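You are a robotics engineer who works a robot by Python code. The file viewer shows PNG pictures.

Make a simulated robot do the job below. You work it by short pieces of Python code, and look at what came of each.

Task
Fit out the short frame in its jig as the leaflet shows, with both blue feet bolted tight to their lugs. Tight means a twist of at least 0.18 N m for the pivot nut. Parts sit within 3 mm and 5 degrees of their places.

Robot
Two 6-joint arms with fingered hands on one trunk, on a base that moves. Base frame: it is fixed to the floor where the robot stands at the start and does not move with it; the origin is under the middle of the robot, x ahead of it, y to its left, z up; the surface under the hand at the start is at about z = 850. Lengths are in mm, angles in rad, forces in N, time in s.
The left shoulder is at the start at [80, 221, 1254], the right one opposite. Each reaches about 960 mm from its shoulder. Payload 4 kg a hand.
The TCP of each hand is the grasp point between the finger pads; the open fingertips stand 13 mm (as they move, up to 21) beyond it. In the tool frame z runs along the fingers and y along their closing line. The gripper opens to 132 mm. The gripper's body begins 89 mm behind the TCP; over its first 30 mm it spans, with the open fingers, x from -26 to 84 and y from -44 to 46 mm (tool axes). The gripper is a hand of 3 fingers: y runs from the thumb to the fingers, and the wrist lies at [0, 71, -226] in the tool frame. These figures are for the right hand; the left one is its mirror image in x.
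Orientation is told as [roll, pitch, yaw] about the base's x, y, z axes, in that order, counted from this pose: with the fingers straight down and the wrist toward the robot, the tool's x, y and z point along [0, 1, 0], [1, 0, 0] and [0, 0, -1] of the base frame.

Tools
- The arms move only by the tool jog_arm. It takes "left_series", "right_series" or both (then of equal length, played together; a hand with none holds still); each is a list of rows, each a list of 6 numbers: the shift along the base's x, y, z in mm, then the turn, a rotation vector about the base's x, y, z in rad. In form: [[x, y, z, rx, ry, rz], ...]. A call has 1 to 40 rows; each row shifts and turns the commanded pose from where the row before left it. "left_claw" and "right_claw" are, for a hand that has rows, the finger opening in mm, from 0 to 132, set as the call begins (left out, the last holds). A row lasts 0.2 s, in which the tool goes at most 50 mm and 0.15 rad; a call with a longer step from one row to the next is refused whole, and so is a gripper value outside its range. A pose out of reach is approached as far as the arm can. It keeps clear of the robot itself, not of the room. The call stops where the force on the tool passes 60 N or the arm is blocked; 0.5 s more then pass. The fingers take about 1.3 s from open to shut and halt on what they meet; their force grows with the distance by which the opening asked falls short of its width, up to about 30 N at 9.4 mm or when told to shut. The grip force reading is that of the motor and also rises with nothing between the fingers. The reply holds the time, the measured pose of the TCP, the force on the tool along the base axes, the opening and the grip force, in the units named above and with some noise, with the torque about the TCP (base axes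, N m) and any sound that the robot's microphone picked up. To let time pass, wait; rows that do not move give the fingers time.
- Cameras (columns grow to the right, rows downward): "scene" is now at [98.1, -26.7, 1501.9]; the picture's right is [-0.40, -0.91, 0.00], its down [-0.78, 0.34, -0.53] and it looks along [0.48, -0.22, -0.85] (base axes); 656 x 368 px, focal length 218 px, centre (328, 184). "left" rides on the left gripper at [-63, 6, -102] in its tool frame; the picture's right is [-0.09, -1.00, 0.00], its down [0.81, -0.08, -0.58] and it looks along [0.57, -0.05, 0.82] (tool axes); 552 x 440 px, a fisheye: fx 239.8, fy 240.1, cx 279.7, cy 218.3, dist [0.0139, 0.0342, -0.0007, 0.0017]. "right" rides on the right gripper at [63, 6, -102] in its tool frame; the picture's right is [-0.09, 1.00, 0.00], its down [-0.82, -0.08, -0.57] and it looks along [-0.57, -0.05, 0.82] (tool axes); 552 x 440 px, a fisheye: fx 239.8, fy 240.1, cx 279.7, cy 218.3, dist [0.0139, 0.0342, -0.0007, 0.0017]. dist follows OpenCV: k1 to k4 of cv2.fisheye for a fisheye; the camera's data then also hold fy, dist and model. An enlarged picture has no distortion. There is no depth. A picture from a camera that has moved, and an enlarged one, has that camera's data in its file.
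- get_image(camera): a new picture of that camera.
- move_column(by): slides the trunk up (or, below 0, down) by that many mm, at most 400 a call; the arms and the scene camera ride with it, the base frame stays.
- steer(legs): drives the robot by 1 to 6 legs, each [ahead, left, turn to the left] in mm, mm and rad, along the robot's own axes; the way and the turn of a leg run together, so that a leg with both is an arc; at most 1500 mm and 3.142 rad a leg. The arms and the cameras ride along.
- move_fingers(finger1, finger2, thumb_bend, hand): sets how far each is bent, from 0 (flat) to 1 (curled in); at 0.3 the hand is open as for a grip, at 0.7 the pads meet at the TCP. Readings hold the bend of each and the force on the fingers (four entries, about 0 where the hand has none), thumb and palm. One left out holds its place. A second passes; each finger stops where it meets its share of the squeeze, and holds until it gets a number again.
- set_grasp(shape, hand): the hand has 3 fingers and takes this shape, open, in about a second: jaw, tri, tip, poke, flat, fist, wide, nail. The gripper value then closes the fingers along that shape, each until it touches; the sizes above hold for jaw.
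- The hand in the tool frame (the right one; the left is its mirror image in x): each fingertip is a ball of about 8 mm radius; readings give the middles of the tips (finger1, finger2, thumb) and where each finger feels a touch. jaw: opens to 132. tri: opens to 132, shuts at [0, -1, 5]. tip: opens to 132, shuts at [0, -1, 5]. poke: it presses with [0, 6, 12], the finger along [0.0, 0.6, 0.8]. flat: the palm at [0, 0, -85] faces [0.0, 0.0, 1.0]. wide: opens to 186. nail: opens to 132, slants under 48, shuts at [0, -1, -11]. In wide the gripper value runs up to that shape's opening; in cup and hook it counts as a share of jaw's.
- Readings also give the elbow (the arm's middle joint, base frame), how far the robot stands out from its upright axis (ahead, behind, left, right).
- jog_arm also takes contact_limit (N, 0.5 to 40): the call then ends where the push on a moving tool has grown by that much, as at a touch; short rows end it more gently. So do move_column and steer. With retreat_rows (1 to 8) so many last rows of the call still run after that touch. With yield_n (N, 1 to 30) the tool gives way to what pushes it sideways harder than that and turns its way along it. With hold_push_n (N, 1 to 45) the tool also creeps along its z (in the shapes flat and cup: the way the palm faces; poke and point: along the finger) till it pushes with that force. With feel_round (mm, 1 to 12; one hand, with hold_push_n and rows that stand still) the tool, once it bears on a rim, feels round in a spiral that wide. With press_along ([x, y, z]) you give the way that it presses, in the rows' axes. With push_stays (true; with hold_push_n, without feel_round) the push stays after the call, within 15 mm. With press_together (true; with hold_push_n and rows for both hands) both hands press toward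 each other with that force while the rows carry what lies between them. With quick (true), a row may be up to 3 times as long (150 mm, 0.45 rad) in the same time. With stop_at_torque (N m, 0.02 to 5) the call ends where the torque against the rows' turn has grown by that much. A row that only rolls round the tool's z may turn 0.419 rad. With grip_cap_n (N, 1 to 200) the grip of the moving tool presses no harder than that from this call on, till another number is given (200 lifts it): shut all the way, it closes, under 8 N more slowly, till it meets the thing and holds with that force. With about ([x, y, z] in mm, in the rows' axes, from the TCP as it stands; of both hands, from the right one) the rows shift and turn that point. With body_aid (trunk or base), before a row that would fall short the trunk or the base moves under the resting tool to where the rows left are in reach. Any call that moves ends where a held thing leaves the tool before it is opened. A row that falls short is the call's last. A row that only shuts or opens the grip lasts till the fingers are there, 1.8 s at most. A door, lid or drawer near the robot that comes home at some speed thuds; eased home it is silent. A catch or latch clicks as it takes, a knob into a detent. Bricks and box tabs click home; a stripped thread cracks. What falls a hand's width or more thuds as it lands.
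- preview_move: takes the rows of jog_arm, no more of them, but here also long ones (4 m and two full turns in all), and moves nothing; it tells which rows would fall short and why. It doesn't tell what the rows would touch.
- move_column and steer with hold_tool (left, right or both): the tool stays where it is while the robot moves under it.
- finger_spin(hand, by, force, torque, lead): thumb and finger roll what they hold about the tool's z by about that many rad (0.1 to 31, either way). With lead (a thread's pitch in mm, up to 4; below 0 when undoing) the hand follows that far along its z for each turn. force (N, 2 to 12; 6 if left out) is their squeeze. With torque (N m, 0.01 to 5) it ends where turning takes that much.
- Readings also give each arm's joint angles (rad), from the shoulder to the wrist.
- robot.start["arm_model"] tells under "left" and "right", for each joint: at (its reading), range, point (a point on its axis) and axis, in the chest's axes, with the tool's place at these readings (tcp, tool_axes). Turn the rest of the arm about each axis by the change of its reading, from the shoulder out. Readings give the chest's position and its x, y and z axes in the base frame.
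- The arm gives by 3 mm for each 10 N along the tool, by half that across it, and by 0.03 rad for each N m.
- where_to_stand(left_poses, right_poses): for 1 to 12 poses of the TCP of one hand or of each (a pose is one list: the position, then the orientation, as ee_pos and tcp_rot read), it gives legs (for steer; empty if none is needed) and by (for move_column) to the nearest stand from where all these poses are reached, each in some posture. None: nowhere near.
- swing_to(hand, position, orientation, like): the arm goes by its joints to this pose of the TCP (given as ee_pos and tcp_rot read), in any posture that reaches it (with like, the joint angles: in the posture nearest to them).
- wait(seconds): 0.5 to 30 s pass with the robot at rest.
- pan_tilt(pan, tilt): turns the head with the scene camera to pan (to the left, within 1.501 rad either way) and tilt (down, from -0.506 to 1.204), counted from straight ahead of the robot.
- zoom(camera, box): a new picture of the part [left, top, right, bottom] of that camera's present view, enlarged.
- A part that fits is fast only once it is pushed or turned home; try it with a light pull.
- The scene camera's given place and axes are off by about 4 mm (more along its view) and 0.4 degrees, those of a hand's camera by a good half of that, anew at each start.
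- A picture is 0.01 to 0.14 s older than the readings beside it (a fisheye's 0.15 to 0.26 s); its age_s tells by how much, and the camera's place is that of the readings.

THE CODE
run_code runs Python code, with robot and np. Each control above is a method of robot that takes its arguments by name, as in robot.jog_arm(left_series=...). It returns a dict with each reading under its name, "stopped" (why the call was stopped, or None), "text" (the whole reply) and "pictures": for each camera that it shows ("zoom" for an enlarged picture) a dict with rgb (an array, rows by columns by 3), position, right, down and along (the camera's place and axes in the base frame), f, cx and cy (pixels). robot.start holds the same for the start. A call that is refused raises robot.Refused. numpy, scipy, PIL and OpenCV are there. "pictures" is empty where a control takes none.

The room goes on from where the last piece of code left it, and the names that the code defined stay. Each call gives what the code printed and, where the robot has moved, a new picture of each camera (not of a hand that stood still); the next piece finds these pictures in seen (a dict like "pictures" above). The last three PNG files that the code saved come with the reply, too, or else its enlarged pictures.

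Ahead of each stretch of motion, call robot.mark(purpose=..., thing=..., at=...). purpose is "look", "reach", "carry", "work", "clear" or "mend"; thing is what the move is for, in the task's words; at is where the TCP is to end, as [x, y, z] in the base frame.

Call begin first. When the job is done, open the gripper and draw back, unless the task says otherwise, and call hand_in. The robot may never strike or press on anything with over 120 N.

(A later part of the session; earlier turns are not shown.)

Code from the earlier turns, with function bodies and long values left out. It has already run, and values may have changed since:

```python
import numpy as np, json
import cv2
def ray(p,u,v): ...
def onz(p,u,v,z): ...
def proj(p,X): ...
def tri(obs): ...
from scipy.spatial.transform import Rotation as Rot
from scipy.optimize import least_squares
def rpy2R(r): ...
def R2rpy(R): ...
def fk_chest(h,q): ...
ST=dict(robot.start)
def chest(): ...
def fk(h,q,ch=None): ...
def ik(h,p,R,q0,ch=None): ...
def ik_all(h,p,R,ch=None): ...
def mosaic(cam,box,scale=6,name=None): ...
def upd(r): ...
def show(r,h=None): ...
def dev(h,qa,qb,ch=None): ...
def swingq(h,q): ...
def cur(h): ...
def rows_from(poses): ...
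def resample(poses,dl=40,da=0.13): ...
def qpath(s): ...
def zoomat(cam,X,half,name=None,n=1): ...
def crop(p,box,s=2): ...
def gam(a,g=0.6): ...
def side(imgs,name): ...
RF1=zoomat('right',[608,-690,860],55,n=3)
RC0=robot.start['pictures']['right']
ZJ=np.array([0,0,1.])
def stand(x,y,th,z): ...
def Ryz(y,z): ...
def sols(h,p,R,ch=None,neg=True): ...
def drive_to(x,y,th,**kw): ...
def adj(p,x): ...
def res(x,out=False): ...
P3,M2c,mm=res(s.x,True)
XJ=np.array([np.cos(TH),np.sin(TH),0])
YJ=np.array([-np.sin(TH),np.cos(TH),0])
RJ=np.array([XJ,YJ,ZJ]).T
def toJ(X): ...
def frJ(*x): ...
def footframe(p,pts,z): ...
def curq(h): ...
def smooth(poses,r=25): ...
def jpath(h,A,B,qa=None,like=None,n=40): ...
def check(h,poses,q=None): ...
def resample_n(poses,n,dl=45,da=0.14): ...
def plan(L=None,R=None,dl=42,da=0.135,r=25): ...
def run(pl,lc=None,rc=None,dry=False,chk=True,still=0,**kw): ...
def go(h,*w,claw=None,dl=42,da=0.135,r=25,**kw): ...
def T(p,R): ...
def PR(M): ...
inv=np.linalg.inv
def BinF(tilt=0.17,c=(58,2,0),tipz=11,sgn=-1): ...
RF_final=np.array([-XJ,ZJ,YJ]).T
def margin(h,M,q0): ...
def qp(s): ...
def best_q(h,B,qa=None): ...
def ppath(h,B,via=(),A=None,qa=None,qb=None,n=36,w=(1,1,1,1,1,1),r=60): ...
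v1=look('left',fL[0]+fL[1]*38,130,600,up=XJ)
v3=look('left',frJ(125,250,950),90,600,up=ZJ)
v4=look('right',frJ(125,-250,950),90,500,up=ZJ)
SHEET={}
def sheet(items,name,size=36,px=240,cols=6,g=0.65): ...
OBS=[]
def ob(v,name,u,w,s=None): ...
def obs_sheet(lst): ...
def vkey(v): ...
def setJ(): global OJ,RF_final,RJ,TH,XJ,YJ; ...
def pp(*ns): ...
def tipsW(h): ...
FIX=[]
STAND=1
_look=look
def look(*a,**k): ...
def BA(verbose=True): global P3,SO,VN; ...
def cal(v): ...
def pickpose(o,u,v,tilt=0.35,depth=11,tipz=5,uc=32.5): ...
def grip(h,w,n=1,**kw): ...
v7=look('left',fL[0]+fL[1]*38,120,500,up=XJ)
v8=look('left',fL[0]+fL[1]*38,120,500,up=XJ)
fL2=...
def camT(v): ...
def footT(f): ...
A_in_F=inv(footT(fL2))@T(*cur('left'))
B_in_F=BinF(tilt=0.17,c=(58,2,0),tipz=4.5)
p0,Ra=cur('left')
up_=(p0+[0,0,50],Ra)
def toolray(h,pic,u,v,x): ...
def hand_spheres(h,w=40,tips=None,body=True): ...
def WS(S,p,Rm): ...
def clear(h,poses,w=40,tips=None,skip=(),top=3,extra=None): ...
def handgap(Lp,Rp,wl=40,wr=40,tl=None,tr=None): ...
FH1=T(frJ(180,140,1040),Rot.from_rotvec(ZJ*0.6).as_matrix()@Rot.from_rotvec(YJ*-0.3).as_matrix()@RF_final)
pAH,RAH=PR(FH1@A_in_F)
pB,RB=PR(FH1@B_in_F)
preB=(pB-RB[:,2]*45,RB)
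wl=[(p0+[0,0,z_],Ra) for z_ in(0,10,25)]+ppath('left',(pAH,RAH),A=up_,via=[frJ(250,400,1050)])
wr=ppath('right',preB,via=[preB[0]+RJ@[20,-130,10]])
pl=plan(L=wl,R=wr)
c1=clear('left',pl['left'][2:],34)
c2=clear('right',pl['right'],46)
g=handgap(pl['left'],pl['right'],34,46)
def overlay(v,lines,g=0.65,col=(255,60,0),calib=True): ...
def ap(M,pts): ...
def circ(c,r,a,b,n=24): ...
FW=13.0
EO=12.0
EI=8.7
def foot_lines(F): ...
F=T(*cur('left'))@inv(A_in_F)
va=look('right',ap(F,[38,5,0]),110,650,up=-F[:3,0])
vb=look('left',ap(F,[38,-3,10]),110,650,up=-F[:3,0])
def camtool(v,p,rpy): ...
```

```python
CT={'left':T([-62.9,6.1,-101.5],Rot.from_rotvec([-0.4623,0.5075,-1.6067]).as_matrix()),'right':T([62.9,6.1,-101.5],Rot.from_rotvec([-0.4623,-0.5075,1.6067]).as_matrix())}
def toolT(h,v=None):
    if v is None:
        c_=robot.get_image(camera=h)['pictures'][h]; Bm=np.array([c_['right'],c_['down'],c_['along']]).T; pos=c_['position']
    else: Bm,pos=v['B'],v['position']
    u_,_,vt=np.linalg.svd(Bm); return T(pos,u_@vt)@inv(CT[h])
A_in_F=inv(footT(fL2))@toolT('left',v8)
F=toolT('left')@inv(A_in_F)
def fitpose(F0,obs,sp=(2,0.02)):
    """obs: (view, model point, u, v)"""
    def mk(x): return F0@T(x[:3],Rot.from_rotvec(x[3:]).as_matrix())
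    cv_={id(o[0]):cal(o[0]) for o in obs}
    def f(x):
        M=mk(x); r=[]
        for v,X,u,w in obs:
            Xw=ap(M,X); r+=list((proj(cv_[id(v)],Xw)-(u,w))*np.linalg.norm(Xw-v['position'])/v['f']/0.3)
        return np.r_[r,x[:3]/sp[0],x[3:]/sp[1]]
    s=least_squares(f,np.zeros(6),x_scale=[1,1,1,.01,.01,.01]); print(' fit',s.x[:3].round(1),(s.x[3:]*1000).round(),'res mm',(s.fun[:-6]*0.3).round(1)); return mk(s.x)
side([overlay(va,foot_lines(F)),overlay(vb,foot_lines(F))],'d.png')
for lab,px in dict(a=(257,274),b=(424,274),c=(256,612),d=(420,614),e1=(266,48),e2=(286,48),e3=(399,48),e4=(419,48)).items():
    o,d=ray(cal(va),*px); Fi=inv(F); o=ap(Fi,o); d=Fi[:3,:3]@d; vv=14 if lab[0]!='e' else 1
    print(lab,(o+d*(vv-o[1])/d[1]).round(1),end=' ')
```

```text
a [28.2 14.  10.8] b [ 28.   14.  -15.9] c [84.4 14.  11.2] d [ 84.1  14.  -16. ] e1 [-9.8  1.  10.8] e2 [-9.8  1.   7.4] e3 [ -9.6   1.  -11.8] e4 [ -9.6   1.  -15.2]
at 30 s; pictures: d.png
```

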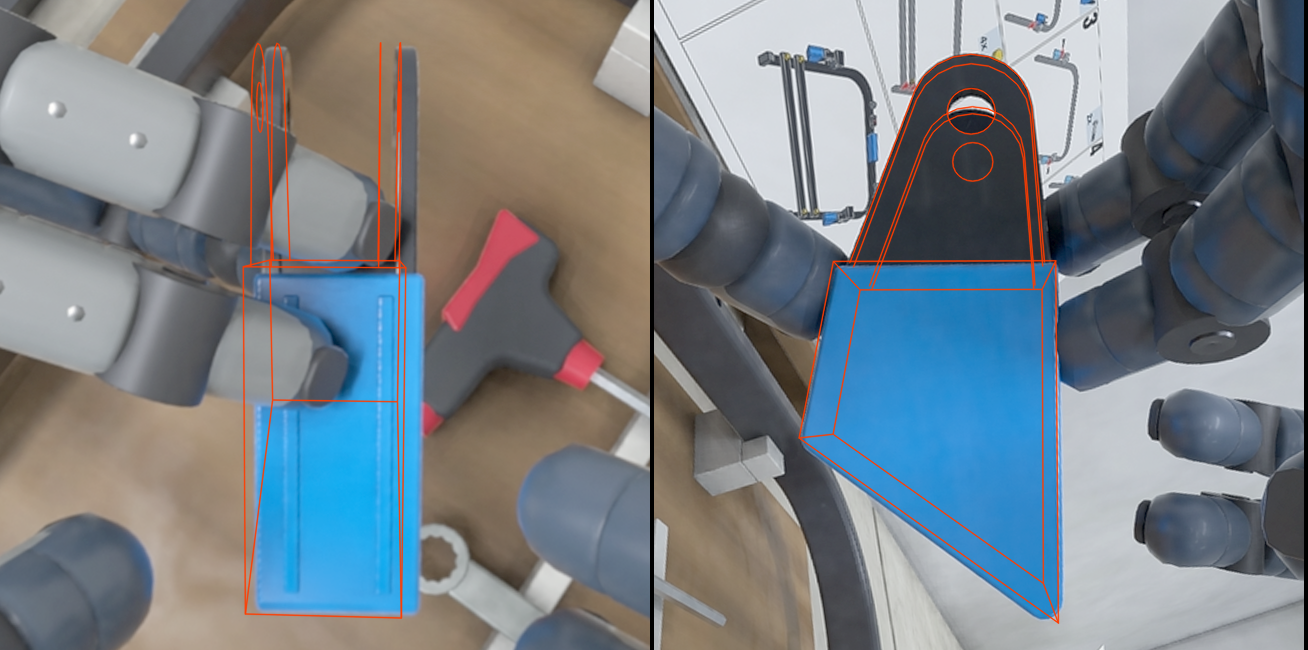

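```python
FW=13.5;EO=13.0;EI=9.6
F=F@T([0.3,0,-2.3],np.eye(3)); A_in_F=inv(F)@toolT('left')
sheet([('right',k,P3[k]) for k in('tL','tC','tR','RB4','b2R','ring','gR4','nut2')]+[('left',k,P3[k]) for k in('tC','tR','RB1','ring')],'e.png',size=30)
pB,RB=PR(F@B_in_F)
def gorel(h,M,**kw):
    """go to tool pose M, reckoned from the camera's (less noisy) pose"""
    Mc=toolT(h); pm,Rm=cur(h); D=M[:3,:3]@Mc[:3,:3].T
    return go(h,(pm+M[:3,3]-Mc[:3,3],D@Rm),**kw)
robot.mark(purpose='reach',thing='left blue foot (take it over with the right hand)',at=pB.round().tolist())
r=gorel('right',F@B_in_F,dl=16)
va=look('right',ap(F,[38,5,0]),110,500,up=-F[:3,0]); vb=look('left',ap(F,[48,3,10]),110,500,up=-F[:3,0])
side([overlay(va,foot_lines(F)),overlay(vb,foot_lines(F))],'d.png')
print((inv(F)@toolT('right')).round(2))
```

```text
right: 3 rows, ik err 0.0000, margins [1.3  1.3  0.46 2.13 0.24 1.3 ], end q [-0.57  0.15  0.    1.98  0.71 -1.66  1.61], elbow zmin 1079
t=30.8 stop=None
 right pos [589.5, -152.7, 1026.9] rot [0.469, 0.006, -1.123] F [-1.1, 0.1, 0.1] T [0.0, -0.02, -0.03] w 45.9 gf 0.0 q [-0.58, 0.14, 0.0, 2.0, 0.71, -1.65, 1.62]
  >> right joints allow a turn about the tool's z of: [1.222, -0.524]
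  right J [ 130.7  107.  1026.9]  miss(J) [-1.   0.6  0.2] rot miss [ 7.  2. -7.]
[[-0.99  0.01 -0.17 57.64]
 [ 0.17 -0.   -0.99  6.93]
 [-0.01 -1.    0.    0.94]
 [ 0.    0.    0.    1.  ]]
at 31 s; pictures: scene, right, e.png, d.png
```

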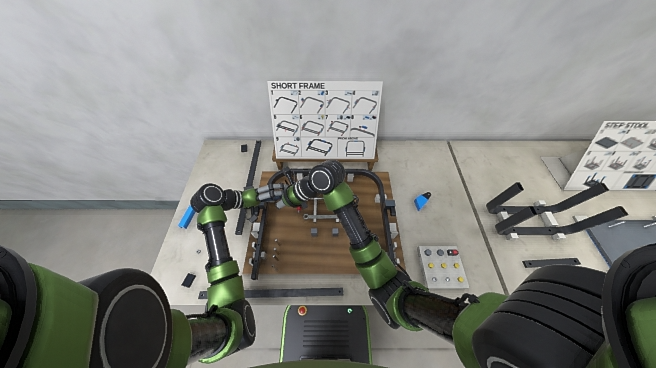

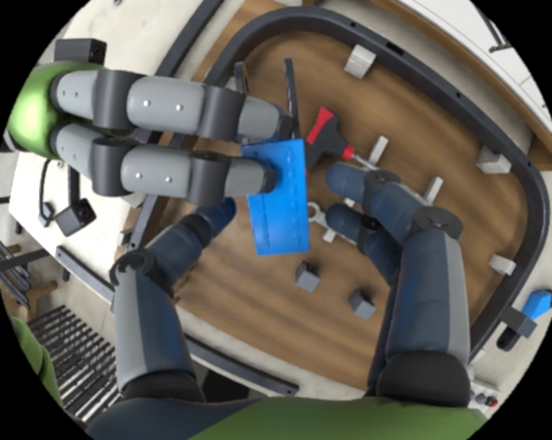

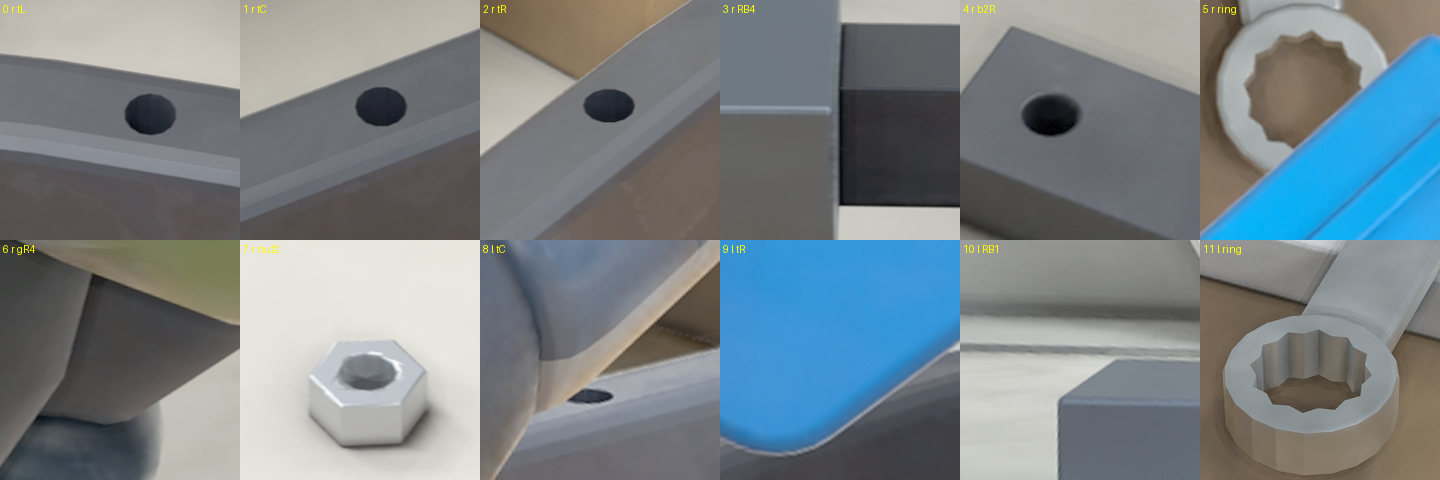

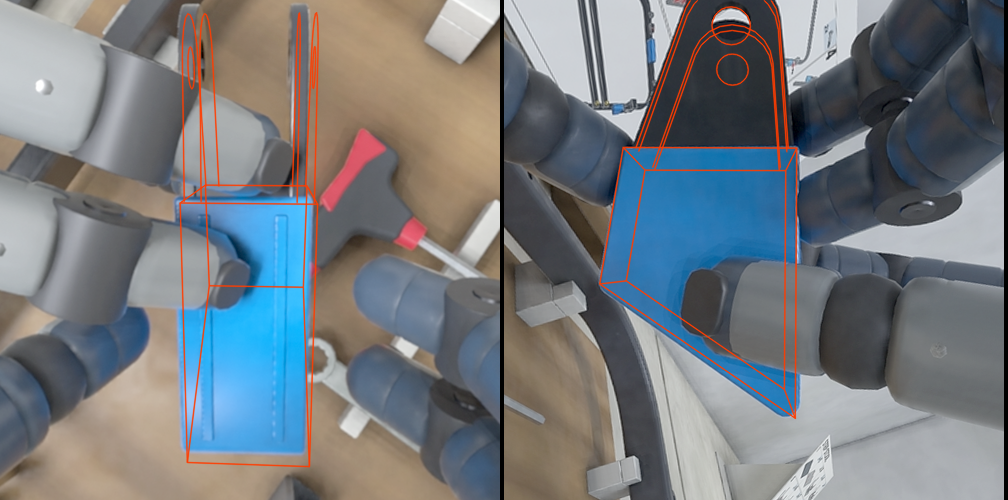

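```python
SH1=dict(SHEET)
def settle(t=0.5): return upd(robot.wait(seconds=t))
va0=va
settle()
va=look('right',ap(F,[38,5,0]),110,500,up=-F[:3,0])
print(va['position']-va0['position'],Rot.from_matrix(va['B']@va0['B'].T).as_rotvec()*1000,ST['right_ee_pos'],toolT('right')[:3,3],ST['left_ee_pos'],toolT('left')[:3,3])
side([overlay(va0,foot_lines(F)),overlay(va,foot_lines(F))],'d.png')
```

```text
[-0.1 -0.1  0. ] [ 0.17 -0.17 -0.17] [589.5, -152.8, 1026.9] [ 591.4  -152.67 1026.97] [615.9, -128.8, 1025.3] [ 615.68 -129.92 1023.02]
at 31 s; pictures: scene, d.png
```

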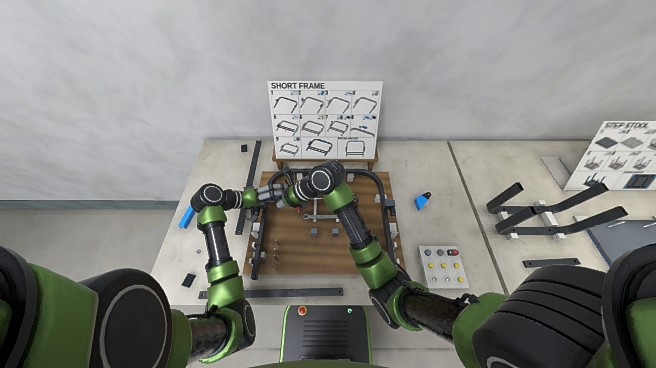

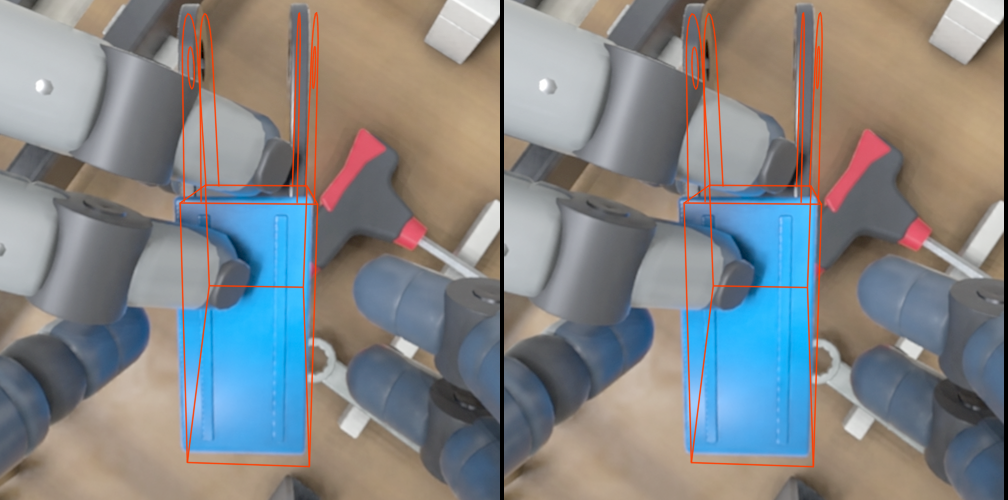

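```python
def fuse(v,pos,rpy):
    if v.get('fused') or v['cam']=='scene': return v
    E=T(pos,rpy2R(rpy))@CT[v['cam']]; u_,_,vt=np.linalg.svd(v['B']); Bm=u_@vt
    D=Rot.from_rotvec(0.45*Rot.from_matrix(E[:3,:3]@Bm.T).as_rotvec()).as_matrix()
    v['position']=0.3*np.array(v['position'])+0.7*E[:3,3]; v['B']=D@Bm
    for k in('right','down','along'): v[k]=D@np.array(v[k])
    v['fused']=True; return v
def look(cam,*a,**k):
    v=_look(cam,*a,**k); v['stand']=STAND
    return fuse(v,ST[cam+'_ee_pos'],ST[cam+'_tcp_rot']) if cam!='scene' else v
def toolT(h,v=None):
    if v is None:
        c_=robot.get_image(camera=h)['pictures'][h]; v=dict(cam=h,position=c_['position'],B=np.array([c_['right'],c_['down'],c_['along']]).T,right=c_['right'],down=c_['down'],along=c_['along'])
        fuse(v,ST[h+'_ee_pos'],ST[h+'_tcp_rot'])
    return T(v['position'],v['B'])@inv(CT[h])
EE={('left',20.3):([747.4,181.5,942.1],[-0.347,0.004,1.385]),('right',20.3):([639.1,-515.9,1070.7],[0.536,-1.041,-0.72]),('left',21.6):([772.1,172.4,872.8],[-0.352,-0.004,1.442]),('left',23.5):([772.2,172.5,873.2],[-0.351,-0.007,1.443]),
    ('left',29.7):([615.9,-128.8,1025.4],[1.251,-1.299,-2.718]),('right',29.7):([572.6,-162.5,1068.6],[0.466,-0.002,-1.113])}
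SHEET.clear();SHEET.update(SH1)
obs_sheet([(0,None,150,114),(1,None,381,106),(2,None,609,105),(3,None,834,109),(4,None,1052,114),(5,None,1304,87),(7,None,368,372),(8,None,589,396),(10,None,1059,401),(11,None,1311,372)])
fuse(RF1,[579.3,-717.7,1047.9],[-0.505,-0.031,1.387])
for v in [o[0] for o in OBS]+[f_[0] for f_ in FIX]+[v8]:
    if v['cam']!='scene' and not v.get('fused'): fuse(v,*EE[(v['cam'],round(v['t'],1))])
BA();setJ();pp('hLf','tC','tL','bFL','LB1','LB4','RB4','b1n','nut1','nut2','fLh','fRh','lugRi','cL1','cL2')
robot.mark(purpose='reach',thing='left blue foot (take it over with the right hand)',at=pB.round().tolist())
r=grip('right',0,grip_cap_n=25)
va=look('right',ap(F,[38,5,0]),110,500,up=-F[:3,0]); vb=look('left',ap(F,[48,3,10]),110,500,up=-F[:3,0])
side([gam(va['rgb']),gam(vb['rgb'])],'d.png')
```

```text
scene [ 4.3 -1.5 12.4] [-5.4  3.9 -2.4] +- [1.6 1.6 1.2] [1.7 1.5 1.3]
left [-1.5 -0.8  0.3] [ 3.2 -0.9 -0.4] +- [0.6 0.5 0.6] [1.4 1.6 1.3]
right [-1.1 -0.5  1.8] [ 1.4  0.4 -2.7] +- [0.5 0.6 0.6] [1.5 1.4 1.2]
stands [[0.2, 0.3, 0.0], [0.0, 0.0, 0.0]] rms 0.64; worst [('RB2', 'scene', 2.6), ('RB2', 'scene', 2.4), ('fRh', 'scene', 1.8), ('gL1', 'scene', 1.5), ('ring', 'scene', 1.4)]
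TH -8.23569594699254 OJ [ 445.37 -241.27    0.  ]
hLf [-0.0, 230.7, 921.8]; tC [322.8, -0.1, 921.6]; tL [322.6, 135.2, 921.6]; bFL [354.8, 289.3, 860.7]; LB1 [158.4, 260.9, 957.6]; LB4 [135.7, 260.6, 957.6]; RB4 [136.2, -225.8, 957.2]; b1n [70.8, 336.5, 861.5]; nut1 [284.6, 521.5, 855.9]; nut2 [-6.4, 472.0, 856.0]; fLh [235.6, 462.3, 875.7]; fRh [231.2, -439.9, 875.8]; lugRi [112.5, -245.8, 936.8]; cL1 [84.6, 265.6, 913.5]; cL2 [84.4, 241.3, 913.4]
t=33.1 stop=None
 right pos [589.5, -152.5, 1026.6] rot [0.468, 0.006, -1.124] F [-0.5, 0.9, -0.7] T [-0.06, -0.01, 0.01] w 23.4 gf 24.7 q [-0.58, 0.14, 0.0, 2.0, 0.71, -1.65, 1.62]
  >> right joints allow a turn about the tool's z of: [1.222, -0.524]
  tips [[12.2, 18.8, 5.4], [-11.9, 18.7, 4.6], [-0.1, -19.0, 3.3]] forces [11.1, 12.0, 0.0, 0.0, 24.4, 0.1]
at 33 s; pictures: scene, right, d.png
```

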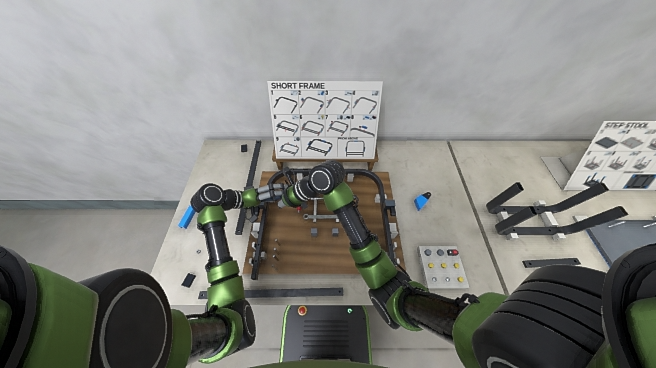

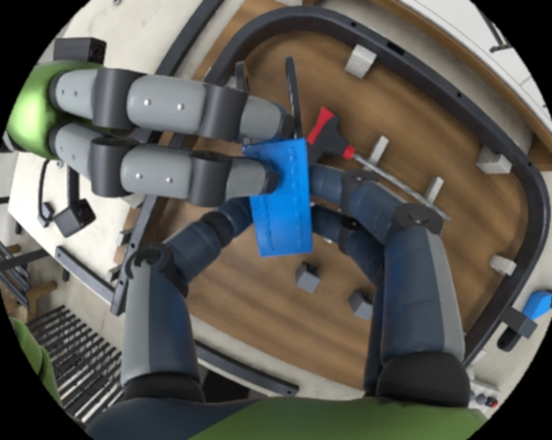

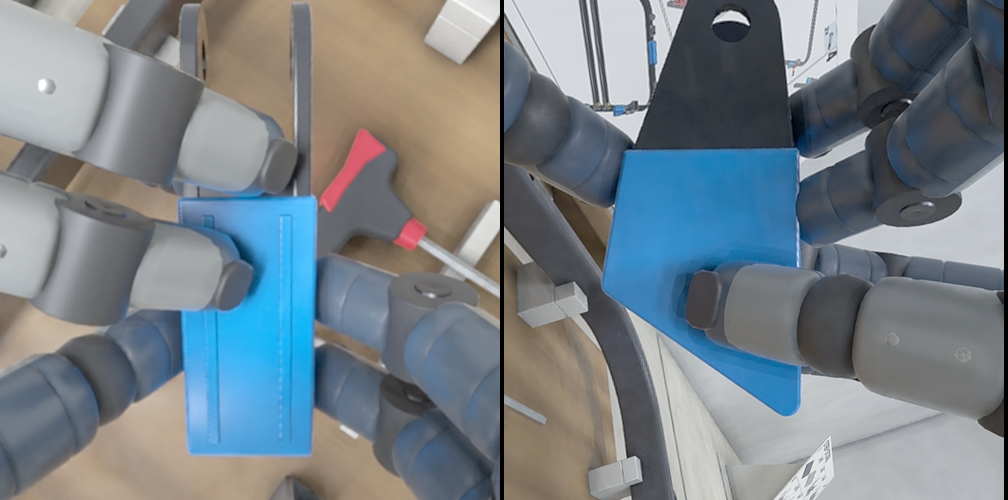

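```python
def setbox():
    dz=P3['hLf'][2]-923.4
    return dz
B_in_F1=inv(F)@toolT('right')
pl0,Rl0=cur('left')
robot.mark(purpose='clear',thing='left blue foot (left hand lets go)',at=(pl0-Rl0[:,2]*70).round().tolist())
r=grip('left',54)
HOLE={'L':frJ(112.5,253.3,936.8),'R':frJ(112.5,-253.3,936.8)}
FfL=T(HOLE['L'],RF_final)
preF=T(HOLE['L']+[0,0,32],RF_final)
pR,RR=PR(preF@B_in_F1)
Lend=(frJ(100,395,1010),Rot.from_rotvec(ZJ*0.15).as_matrix()@Rl0)
wl=smooth([cur('left'),(pl0-Rl0[:,2]*90+[0,0,8],Rl0),Lend],60)
pr0,Rr0=cur('right')
print(sols('left',*Lend),sols('right',pR,RR))
n1=3
plL=resample_n(wl,12)
plR=[cur('right')]*3+resample_n(smooth([cur('right'),(pR+[0,0,45]+RJ@[0,-25,0],RR),(pR,RR)],40),9)
pl={'left':plL,'right':plR}
footS=np.c_[ap(inv(B_in_F1),[(0,0,0),(30,-8,0),(50,-12,0),(70,2,0)]),[15,19,19,15]]
clear('left',plL,54);clear('right',plR,24,extra=footS);handgap(plL,plR,54,24)
print(np.abs(np.array(rows_from(plL))).max(0),np.abs(np.array(rows_from(plR))).max(0))
run(pl,dry=True)
```

```text
t=34.3 stop=None
 left pos [615.9, -128.7, 1025.3] rot [1.249, -1.297, -2.718] F [0.1, 0.7, 0.3] T [0.0, 0.01, -0.04] w 53.7 gf 0.0 q [0.36, -0.07, 0.0, 1.89, 0.81, -1.65, -1.67]
  >> left joints allow a turn about the tool's z of: [1.222, -0.524]
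  tips [[-11.6, 35.5, 5.3], [12.2, 34.3, 4.8], [0.1, -36.6, 4.5]] forces [0.0, 0.1, 0.1, 0.0, 0.0, 0.1]
[([0.98, 0.18, 0.0, 1.55, 0.82, -1.93, -2.05], [297.0, 86.0, 1082.0])] [([-0.99, 0.33, 0.0, 1.63, 0.25, -1.29, 2.52], [268.0, -309.0, 1102.0])]
 clear left [('blockL', (14.7, 1, 38)), ('lugL', (26.8, 2, 38)), ('tubeL', (47.9, 1, 38))]
 clear right [('lugL', (2.4, 12, 54)), ('blockL', (10.5, 12, 53)), ('wedgeL', (10.5, 12, 55))]
 hand gap 12.5 row 0 [3, 34]
[ 2.49 22.23  3.93  0.    0.    0.02] [ 7.61 20.23 24.48  0.01  0.04  0.08]
 left: 12 rows, ik err 0.0000, margins [0.89 1.09 0.69 2.01 0.08 0.95], end q [ 0.98  0.18  0.    1.55  0.82 -1.93 -2.05], elbow zmin 1067
 right: 12 rows, ik err 0.0000, margins [0.87 1.29 0.58 2.15 0.36 0.47], end q [-0.99  0.33  0.    1.63  0.25 -1.29  2.52], elbow zmin 1078
every row is in reach
at 34 s; pictures: scene, left
```

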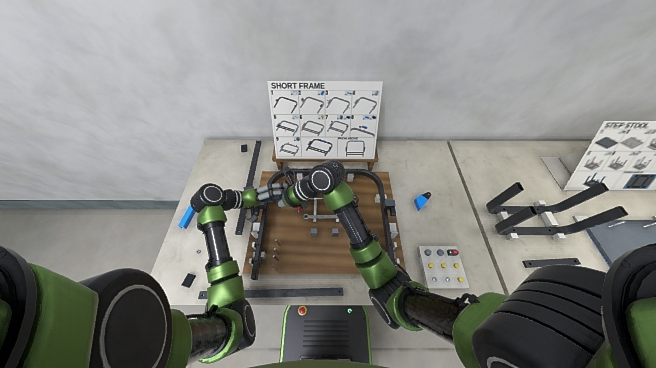

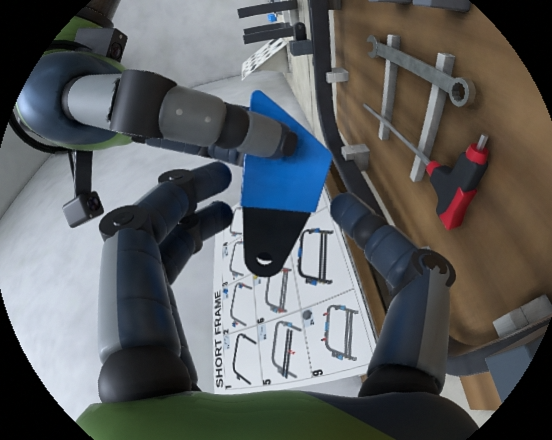

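```python
robot.mark(purpose='carry',thing='left blue foot, to its lug',at=pR.round().tolist())
r=run(pl,still=1)
F=toolT('right')@inv(B_in_F1)
def lug_lines(s,dz=0):
    z=936.8+dz; L=[]
    for Y in(245.8,260.8):
        L.append([frJ(136,s*Y,z+11.5)]+[frJ(112.5-11.5*np.sin(t),s*Y,z+11.5*np.cos(t)) for t in np.linspace(0,np.pi,9)]+[frJ(136,s*Y,z-11.5)])
        L.append(circ(frJ(112.5,s*Y,z),4.2,XJ,ZJ))
    L.append([frJ(x,s*y,957.5+dz) for x,y in[(136,225.5),(158.7,225.5),(158.7,261),(136,261),(136,225.5)]])
    return L
def ov2(v,A_,B_,g=0.6):
    im=overlay(v,A_,g); return overlay(dict(v,rgb=im),B_,1.0,(0,255,0))
va=look('right',ap(F,[25,0,0]),130,700,up=XJ); vb=look('left',ap(F,[25,-18,10]),130,700,up=ZJ)
side([ov2(va,foot_lines(F),lug_lines(1)),ov2(vb,foot_lines(F),lug_lines(1))],'d.png')
```

```text
left: 12 rows, ik err 0.0000, margins [0.89 1.09 0.69 2.01 0.08 0.95], end q [ 0.98  0.18  0.    1.55  0.82 -1.93 -2.05], elbow zmin 1067
 right: 12 rows, ik err 0.0000, margins [0.87 1.29 0.58 2.15 0.36 0.47], end q [-0.99  0.33  0.    1.63  0.25 -1.29  2.52], elbow zmin 1078
t=37.4 stop=None
 left pos [601.1, 134.7, 1009.9] rot [1.233, -1.299, -2.554] F [-0.1, -0.3, -0.4] T [0.01, 0.02, -0.01] w 53.6 gf 0.0 q [0.98, 0.17, 0.0, 1.56, 0.82, -1.94, -2.05]
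 right pos [535.9, 3.0, 975.1] rot [0.168, -0.001, -1.717] F [1.0, 0.6, 0.8] T [-0.01, 0.01, 0.04] w 23.4 gf 25.1 q [-1.0, 0.33, 0.0, 1.64, 0.25, -1.3, 2.53]
  >> left joints allow a turn about the tool's z of: [1.047, 0.0] | right joints allow a turn about the tool's z of: [0.349, -1.396]
  left J [ 100.3  394.4 1009.9]  miss(J) [ 0.3 -0.6 -0.1] rot miss [ 2.  2. -2.]
  right J [ 54.6 254.7 975.1]  miss(J) [ 1.  -0.2 -0.6] rot miss [-2.  3.  5.]
at 37 s; pictures: scene, right, left, d.png
```

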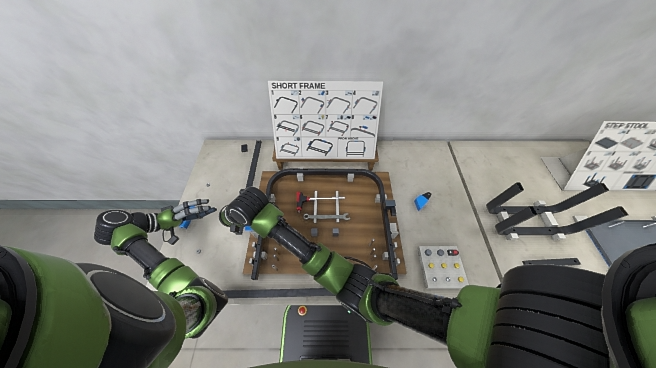

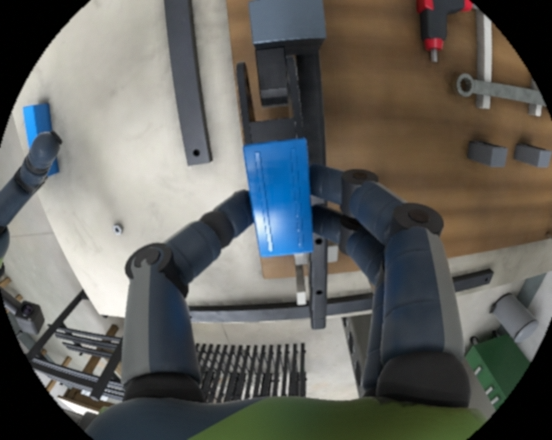

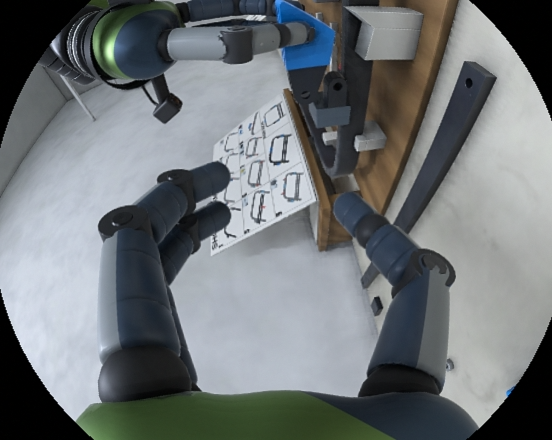

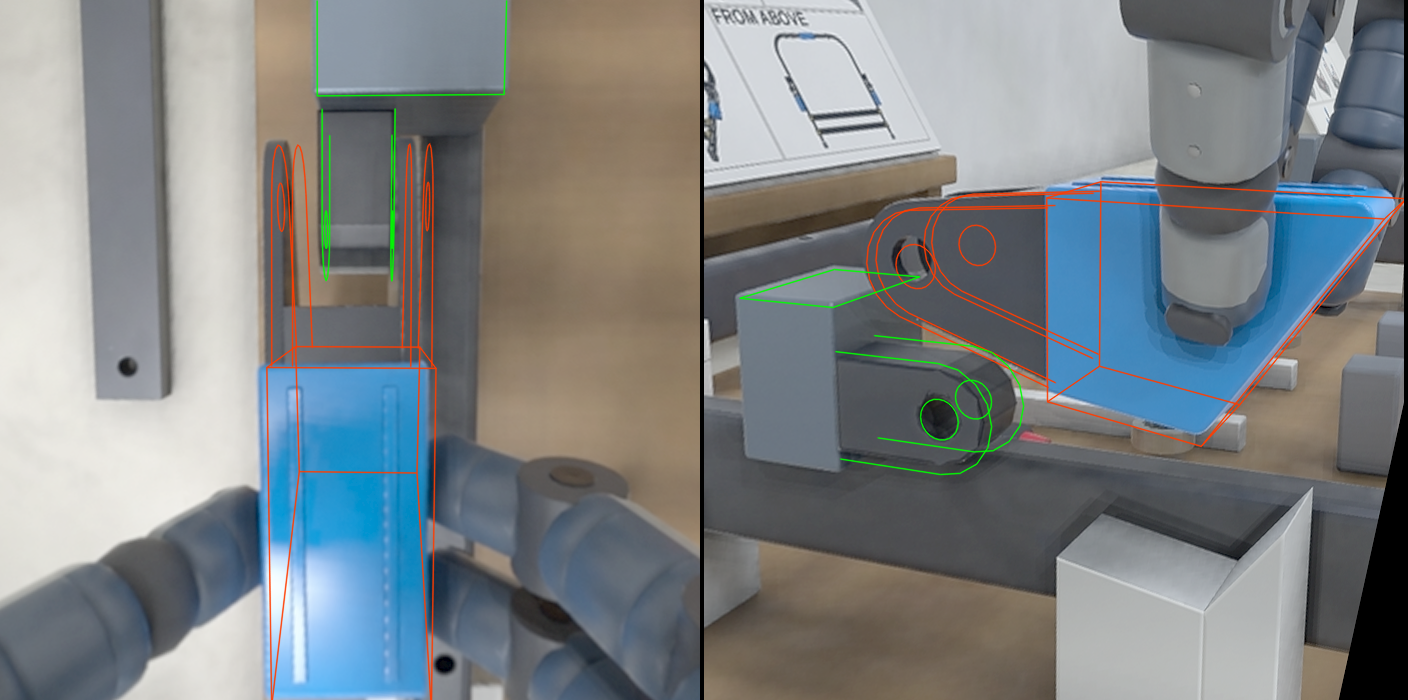

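```python
for n,u_,w_ in[('lugLo',937,418),('LB1',738,296),('LB4',831,305),('cL1',1058,558),('cL2',1112,510),('cL3',1312,487)]: ob(vb,n,u_-704,w_)
ob(v3,'lugLo',380,367)
for n,u_,w_ in[('LB4',316,95),('LB3',506,94),('b1n',127,366),('hLf',445,664)]: ob(va,n,u_,w_)
BA();setJ();pp('hLf','LB1','LB4','LB3','lugLo','lugRi','cL1','cL2','cL3')
print('V bottom',[toJ(o+d*t).round(1) for o,d in[ray(cal(vb),1205-704,612)] for t in[(265.5-toJ(o)[1])/(d@YJ)]])
F2=fitpose(F,[(va,(27.3,14.2,13.5),260,366),(va,(27.3,14.2,-13.5),430,364),(va,(84.5,13.2,13.5),265,698),(va,(84.5,13.2,-13.5),427,697),(va,(-10.6,0,11.3),279,141),(va,(-10.6,0,-11.3),413,136),
  (vb,(0,0,13),911-704,256),(vb,(27.3,14.2,13.5),1048-704,185),(vb,(27.3,-23.2,13.5),1047-704,391),(vb,(56.5,-28,13.5),1207-704,434)],sp=(3,0.05))
print(toJ(F2[:3,3]),Rot.from_matrix(RF_final.T@F2[:3,:3]).as_rotvec()*1000)
for px in((319,200),(395,200)):
    print(toJ(onz(cal(va),*px,947.5)))
```

```text
scene [ 4.3 -1.7 12.6] [-5.5  3.9 -2. ] +- [1.5 1.5 1.1] [1.7 1.5 1.2]
left [-1.3 -1.1  0.2] [ 2.6 -1.5  0.4] +- [0.5 0.4 0.5] [1.3 1.5 1.2]
right [-1.1 -0.6  1.7] [ 1.1  0.2 -2.3] +- [0.5 0.5 0.5] [1.4 1.4 1.1]
stands [[0.3, 0.6, -0.0], [0.0, 0.0, 0.0]] rms 0.74; worst [('cL2', 'left', 3.1), ('RB2', 'scene', 2.6), ('RB2', 'scene', 2.4), ('cL2', 'left', 2.2), ('fRh', 'scene', 1.8)]
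TH -8.244342643845362 OJ [ 445.4  -241.24    0.  ]
hLf [-0.0, 230.4, 922.0]; LB1 [158.7, 261.3, 957.8]; LB4 [136.1, 261.1, 957.8]; LB3 [135.9, 225.1, 957.5]; lugLo [112.2, 262.0, 937.2]; lugRi [112.4, -245.7, 937.0]; cL1 [84.8, 265.7, 913.7]; cL2 [83.5, 240.1, 913.8]; cL3 [38.2, 262.4, 933.8]
V bottom [array([ 55.7, 265.5, 908.1])]
 fit [-0.8  1.9  1.1] [19. 12. -9.] res mm [-0.2  0.2  0.   0.4  0.8  0.8  0.5  1.8  0.5 -0.1 -0.2  0.2 -0.4  0.2 -1.   0.7 -0.7  0.3 -1.7  0.6]
[114.45 254.61 970.24] [22.19 15.67 -5.88]
[117.63 261.47 947.5 ]
[117.61 245.56 947.5 ]
at 37 s; pictures: none, as the robot has not moved
```

```python
rv=Rot.from_matrix(RF_final.T@F2[:3,:3]).as_rotvec()*[0.5,0.4,0.5]
F2=T(frJ(114.2,254.5,970.3),RF_final@Rot.from_rotvec(rv).as_matrix())
B_in_F1=inv(F2)@toolT('right')
HOLE['L']=frJ(112.3,253.5,937.1)
def Tgo(h,*Ms,**kw):
    """tool poses M, reckoned from the blended pose"""
    Mc=toolT(h); pm,Rm=cur(h)
    return go(h,*[(pm+M[:3,3]-Mc[:3,3],M[:3,:3]@Mc[:3,:3].T@Rm) for M in Ms],**kw)
def at(P,d,Rm): return T(np.array(P)+RJ@np.array(d,float),Rm)
robot.mark(purpose='carry',thing='left blue foot, onto its lug',at=(at(HOLE['L'],[0,0,0],RF_final)@B_in_F1)[:3,3].round().tolist())
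r=Tgo('right',at(HOLE['L'],[0,0,23],RF_final)@B_in_F1,at(HOLE['L'],[-0.3,0,5],RF_final)@B_in_F1,dl=8,r=4)
r=Tgo('right',at(HOLE['L'],[-0.3,0,-2.5],RF_final)@B_in_F1,dl=2,contact_limit=3)
F=toolT('right')@inv(B_in_F1); print(toJ(F[:3,3]))
va=look('right',ap(F,[15,0,0]),80,500,up=XJ); vb=look('left',ap(F,[25,-8,10]),90,700,up=ZJ)
side([gam(va['rgb'],0.55),gam(vb['rgb'],0.55)],'d.png')
```

```text
right: 4 rows, ik err 0.0000, margins [0.88 1.46 0.94 2.6  0.71 0.48], end q [-0.99  0.3   0.    1.59  0.27 -1.22  2.51], elbow zmin 1097
t=38.8 stop=None
 right pos [531.4, 3.0, 946.8] rot [0.17, 0.01, -1.731] F [-1.5, -0.3, -0.2] T [-0.08, -0.06, -0.03] w 23.4 gf 25.2 q [-1.0, 0.3, 0.0, 1.6, 0.25, -1.21, 2.52]
  >> right joints allow a turn about the tool's z of: [0.349, -1.396]
  right J [ 50.1 254.1 946.8]  miss(J) [-2.3  0.  -0.3] rot miss [-1. -5. -8.]
 right: 4 rows, ik err 0.0000, margins [0.87 1.45 0.97 2.59 0.8  0.48], end q [-0.99  0.3   0.    1.57  0.27 -1.19  2.5 ], elbow zmin 1097
t=39.9 stop=None
 right pos [533.3, 4.3, 942.1] rot [0.163, 0.008, -1.719] F [-2.7, 0.5, 3.7] T [0.0, -0.14, 0.01] w 23.8 gf 25.0 q [-0.99, 0.3, 0.0, 1.58, 0.27, -1.2, 2.5]
  >> right joints allow a turn about the tool's z of: [0.349, -1.571]
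  right J [ 51.8 255.6 942.1]  miss(J) [-0.6  1.5  2.7] rot miss [-2.  3.  7.]
[111.46 255.13 936.66]
at 40 s; pictures: scene, right, d.png
```

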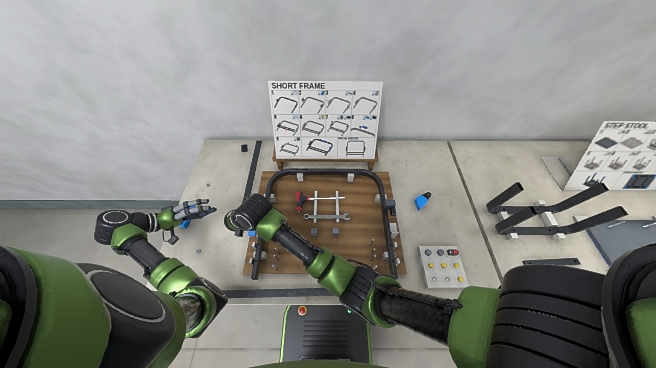

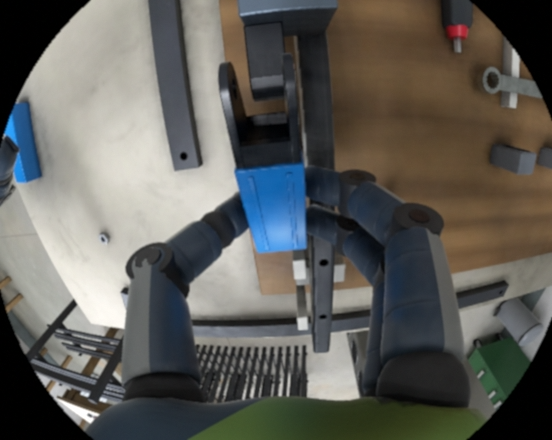

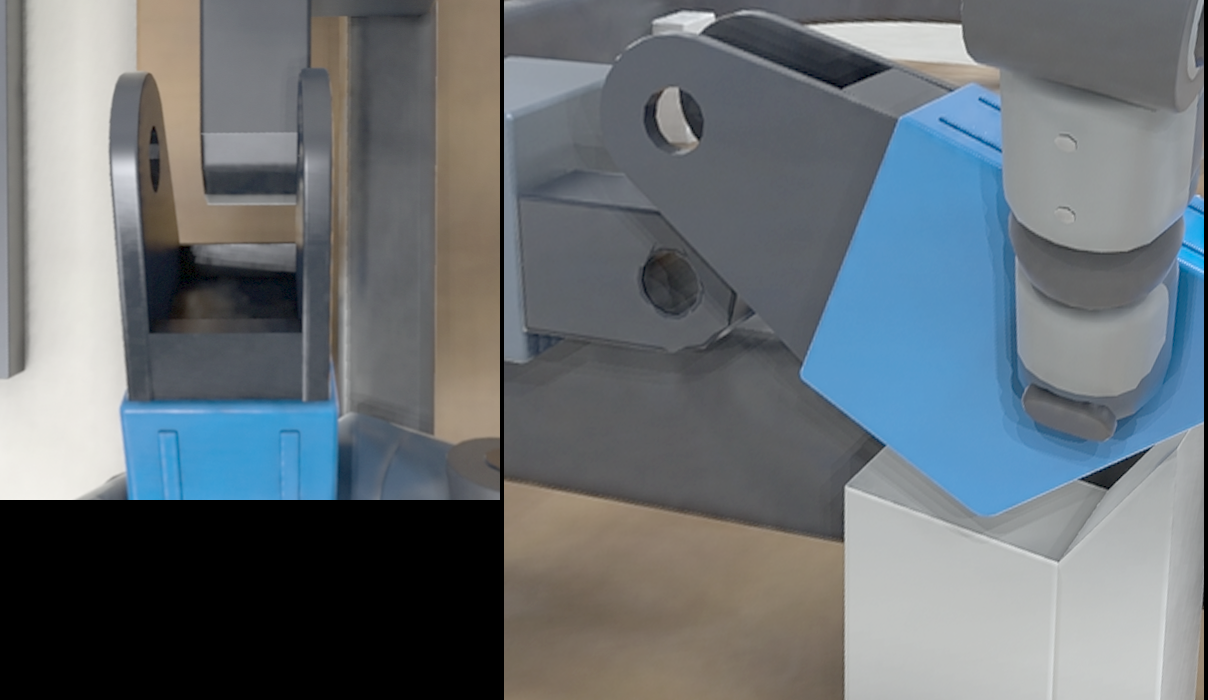

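```python
Fg=F@T([58,2,0],np.eye(3))@T([0,0,0],Rot.from_rotvec([0,0,-0.39]).as_matrix())@T([-58,-2,0],np.eye(3))
F3=fitpose(Fg,[(va,(27.3,14.2,13.5),123,402),(va,(27.3,14.2,-13.5),338,400),
  (vb,(0,0,13),674-504,119),(vb,(27.3,14.2,13.5),901-504,117),(vb,(27.3,-23.2,13.5),802-504,376),(vb,(56.5,-28,13.5),984-504,517),(vb,(27.3,14.2,-13.5),980-504,83)],sp=(5,0.1))
print(toJ(F3[:3,3]),Rot.from_matrix(RF_final.T@F3[:3,:3]).as_rotvec()*1000)
print((inv(F3)@toolT('right')).round(2)); print(ap(inv(F3)@toolT('right'),ST['right_fingertips']))
def lug_lines(s,dz=0):
    z=937.1+dz; L=[]
    for Y in(245.6,261.5):
        L.append([frJ(136,s*Y,z+10.5)]+[frJ(112.3-10.5*np.sin(t),s*Y,z+10.5*np.cos(t)) for t in np.linspace(0,np.pi,9)]+[frJ(136,s*Y,z-10.5)])
        L.append(circ(frJ(112.3,s*Y,z),4.2,XJ,ZJ))
    return L
side([ov2(va,foot_lines(F3),lug_lines(1)),ov2(vb,foot_lines(F3),lug_lines(1))],'d.png')
```

```text
fit [-0.1  1.7  1.4] [-18. -17.  28.] res mm [-0.   0.7  1.2  1.4 -0.5  0.5 -0.4 -0.3 -0.8  0.5  0.1  0.5 -0.9 -0.6]
[107.42 256.58 960.47] [ -21.6    -7.48 -358.72]
[[-0.98 -0.    0.2  58.19]
 [-0.2   0.01 -0.98  2.4 ]
 [ 0.   -1.   -0.01 -1.69]
 [ 0.    0.    0.    1.  ]]
[[ 47.39  -2.89 -18.11]
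 [ 70.58   1.02 -18.06]
 [ 58.6   -1.53  16.16]]
at 40 s; pictures: d.png
```

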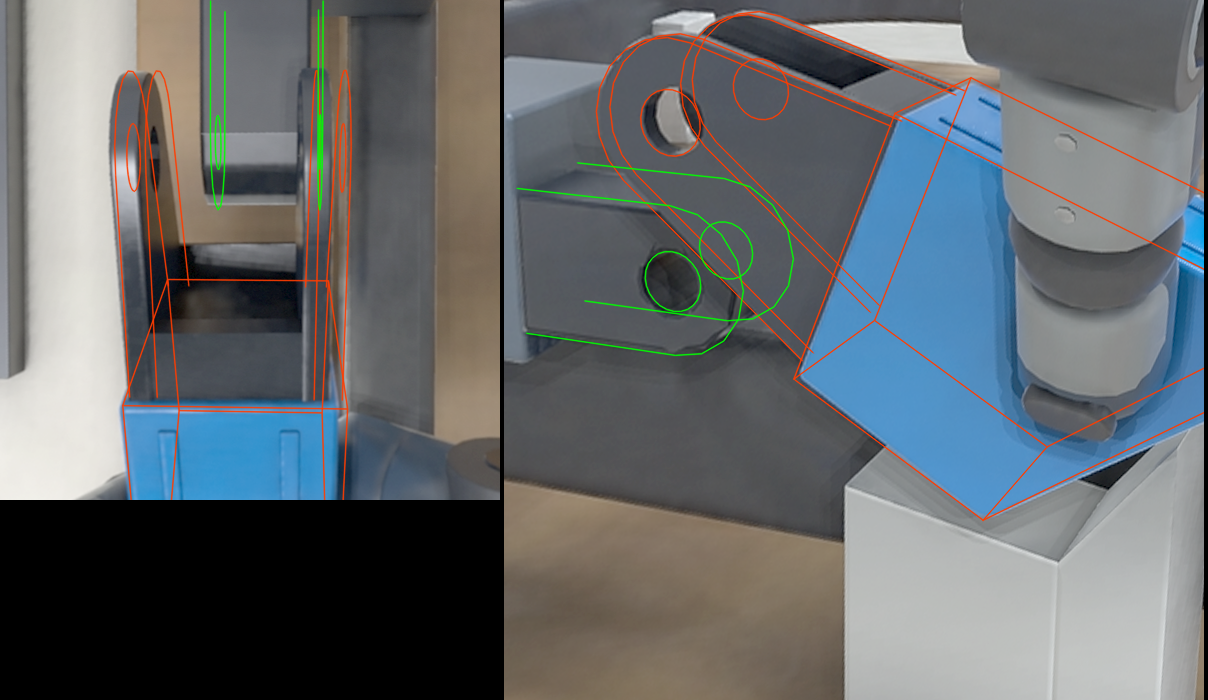

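```python
rv=Rot.from_matrix(RF_final.T@F3[:3,:3]).as_rotvec()
F3b=T(frJ(107.4,256.2,960.5),RF_final@Rot.from_rotvec([-0.005,0.015,rv[2]]).as_matrix())
B_in_F1=inv(F3b)@toolT('right')
tgt=at(HOLE['L'],[0,0,24],RF_final)@B_in_F1
robot.mark(purpose='mend',thing='left blue foot (level it again over its lug)',at=tgt[:3,3].round().tolist())
r=Tgo('right',T([0,0,5],np.eye(3))@toolT('right'),tgt,dl=8,da=0.08,r=3,still=1)
def lookpair(F):
    global va,vb
    va=look('right',ap(F,[12,0,0]),70,600,up=XJ); vb=look('left',ap(F,[25,-15,10]),90,600,up=ZJ)
    side([ov2(va,foot_lines(F),lug_lines(1),0.5),ov2(vb,foot_lines(F),lug_lines(1))],'d.png')
    c_=cal(va); print('F',toJ(F[:3,3]).round(1),'nadir',proj(c_,c_['position']-ZJ*100).round(),'cam',toJ(c_['position']).round(1))
F=toolT('right')@inv(B_in_F1); lookpair(F)
```

```text
right: 5 rows, ik err 0.0000, margins [0.88 1.46 1.01 2.3  0.61 0.44], end q [-0.86  0.45  0.    1.4   0.56 -1.4   2.56], elbow zmin 1099
t=41.5 stop=None
 right pos [537.0, -0.6, 962.0] rot [-0.199, -0.002, -1.738] F [-0.1, 0.4, 0.6] T [0.05, -0.01, 0.02] w 23.2 gf 25.5 q [-0.86, 0.44, 0.0, 1.42, 0.56, -1.4, 2.57]
  >> right joints allow a turn about the tool's z of: [0.349, -1.222]
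  right J [ 56.1 251.3 962. ]  miss(J) [ 2.3 -2.4 -1.3] rot miss [ 0.  3. -3.]
F [114.4 251.4 959.9] nadir [370. -28.] cam [ 137.1  244.9 1047.8]
at 41 s; pictures: scene, right, d.png
```

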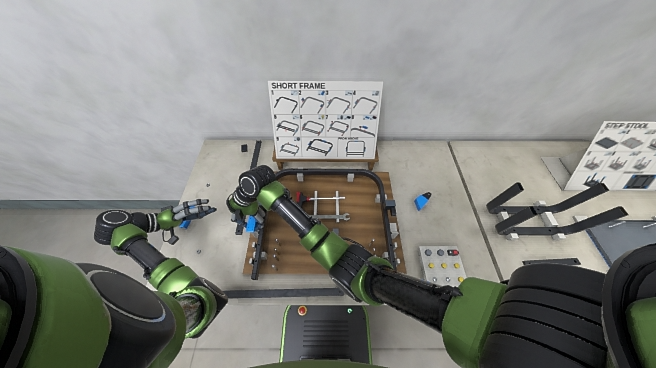

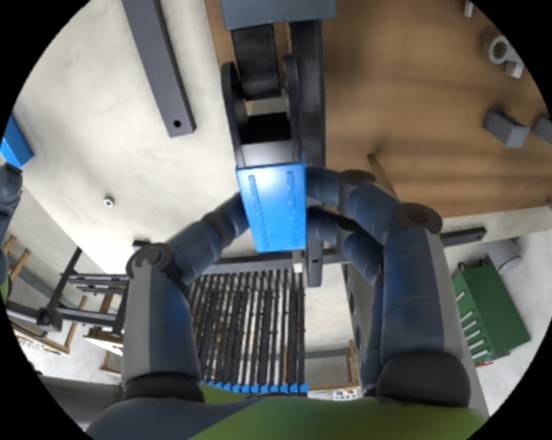

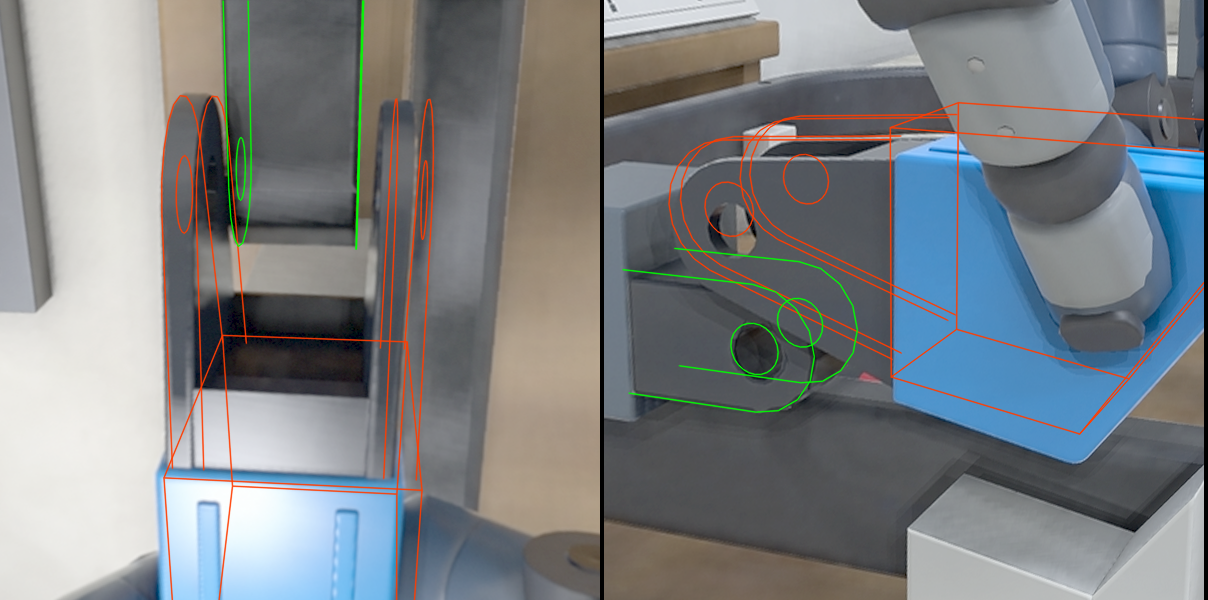

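```python
def rel(h,d,rv=(0,0,0),n=1,about=None,still=0,claw=None,**kw):
    """plain relative move in jig axes"""
    d=RJ@np.array(d,float); rv=RJ@np.array(rv,float)
    a={h+'_series':[np.r_[d/n,rv/n].round(4).tolist()]*n+[[0]*6]*still}
    if about is not None: a['about']=(np.array(about)-cur(h)[0]).round(1).tolist()
    if claw is not None: a[h+'_claw']=claw
    r=show(robot.jog_arm(**a,**kw),h); print('  J',toJ(cur(h)[0]).round(1),'F(J)',(RJ.T@r[h+'_contact_force']).round(1)); return r
F4=T(frJ(113.8,252.7,957.0),RF_final@Rot.from_rotvec([0,0,-0.035]).as_matrix())
B_in_F1=inv(F4)@toolT('right')
robot.mark(purpose='carry',thing='left blue foot, into its cradle',at=(at(HOLE['L'],[0,0,0],RF_final)@B_in_F1)[:3,3].round().tolist())
r=rel('right',[-1.2,0.7,-17.5],[0,0.035,0],n=4,about=F4[:3,3],contact_limit=2.5,still=1)
F=toolT('right')@inv(B_in_F1); lookpair(F)
```

```text
t=42.8 stop=None
 right pos [534.6, 0.8, 945.1] rot [-0.229, -0.003, -1.737] F [0.7, -0.1, 1.1] T [0.0, 0.02, 0.05] w 23.1 gf 25.3 q [-0.85, 0.45, 0.0, 1.37, 0.59, -1.38, 2.55]
  >> right joints allow a turn about the tool's z of: [0.349, -1.396]
  J [ 53.6 252.3 945.1] F(J) [0.7 0.  1.1]
F [111.1 253.3 938.2] nadir [390. -69.] cam [ 137.3  245.8 1028.3]
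at 43 s; pictures: scene, right, d.png
```

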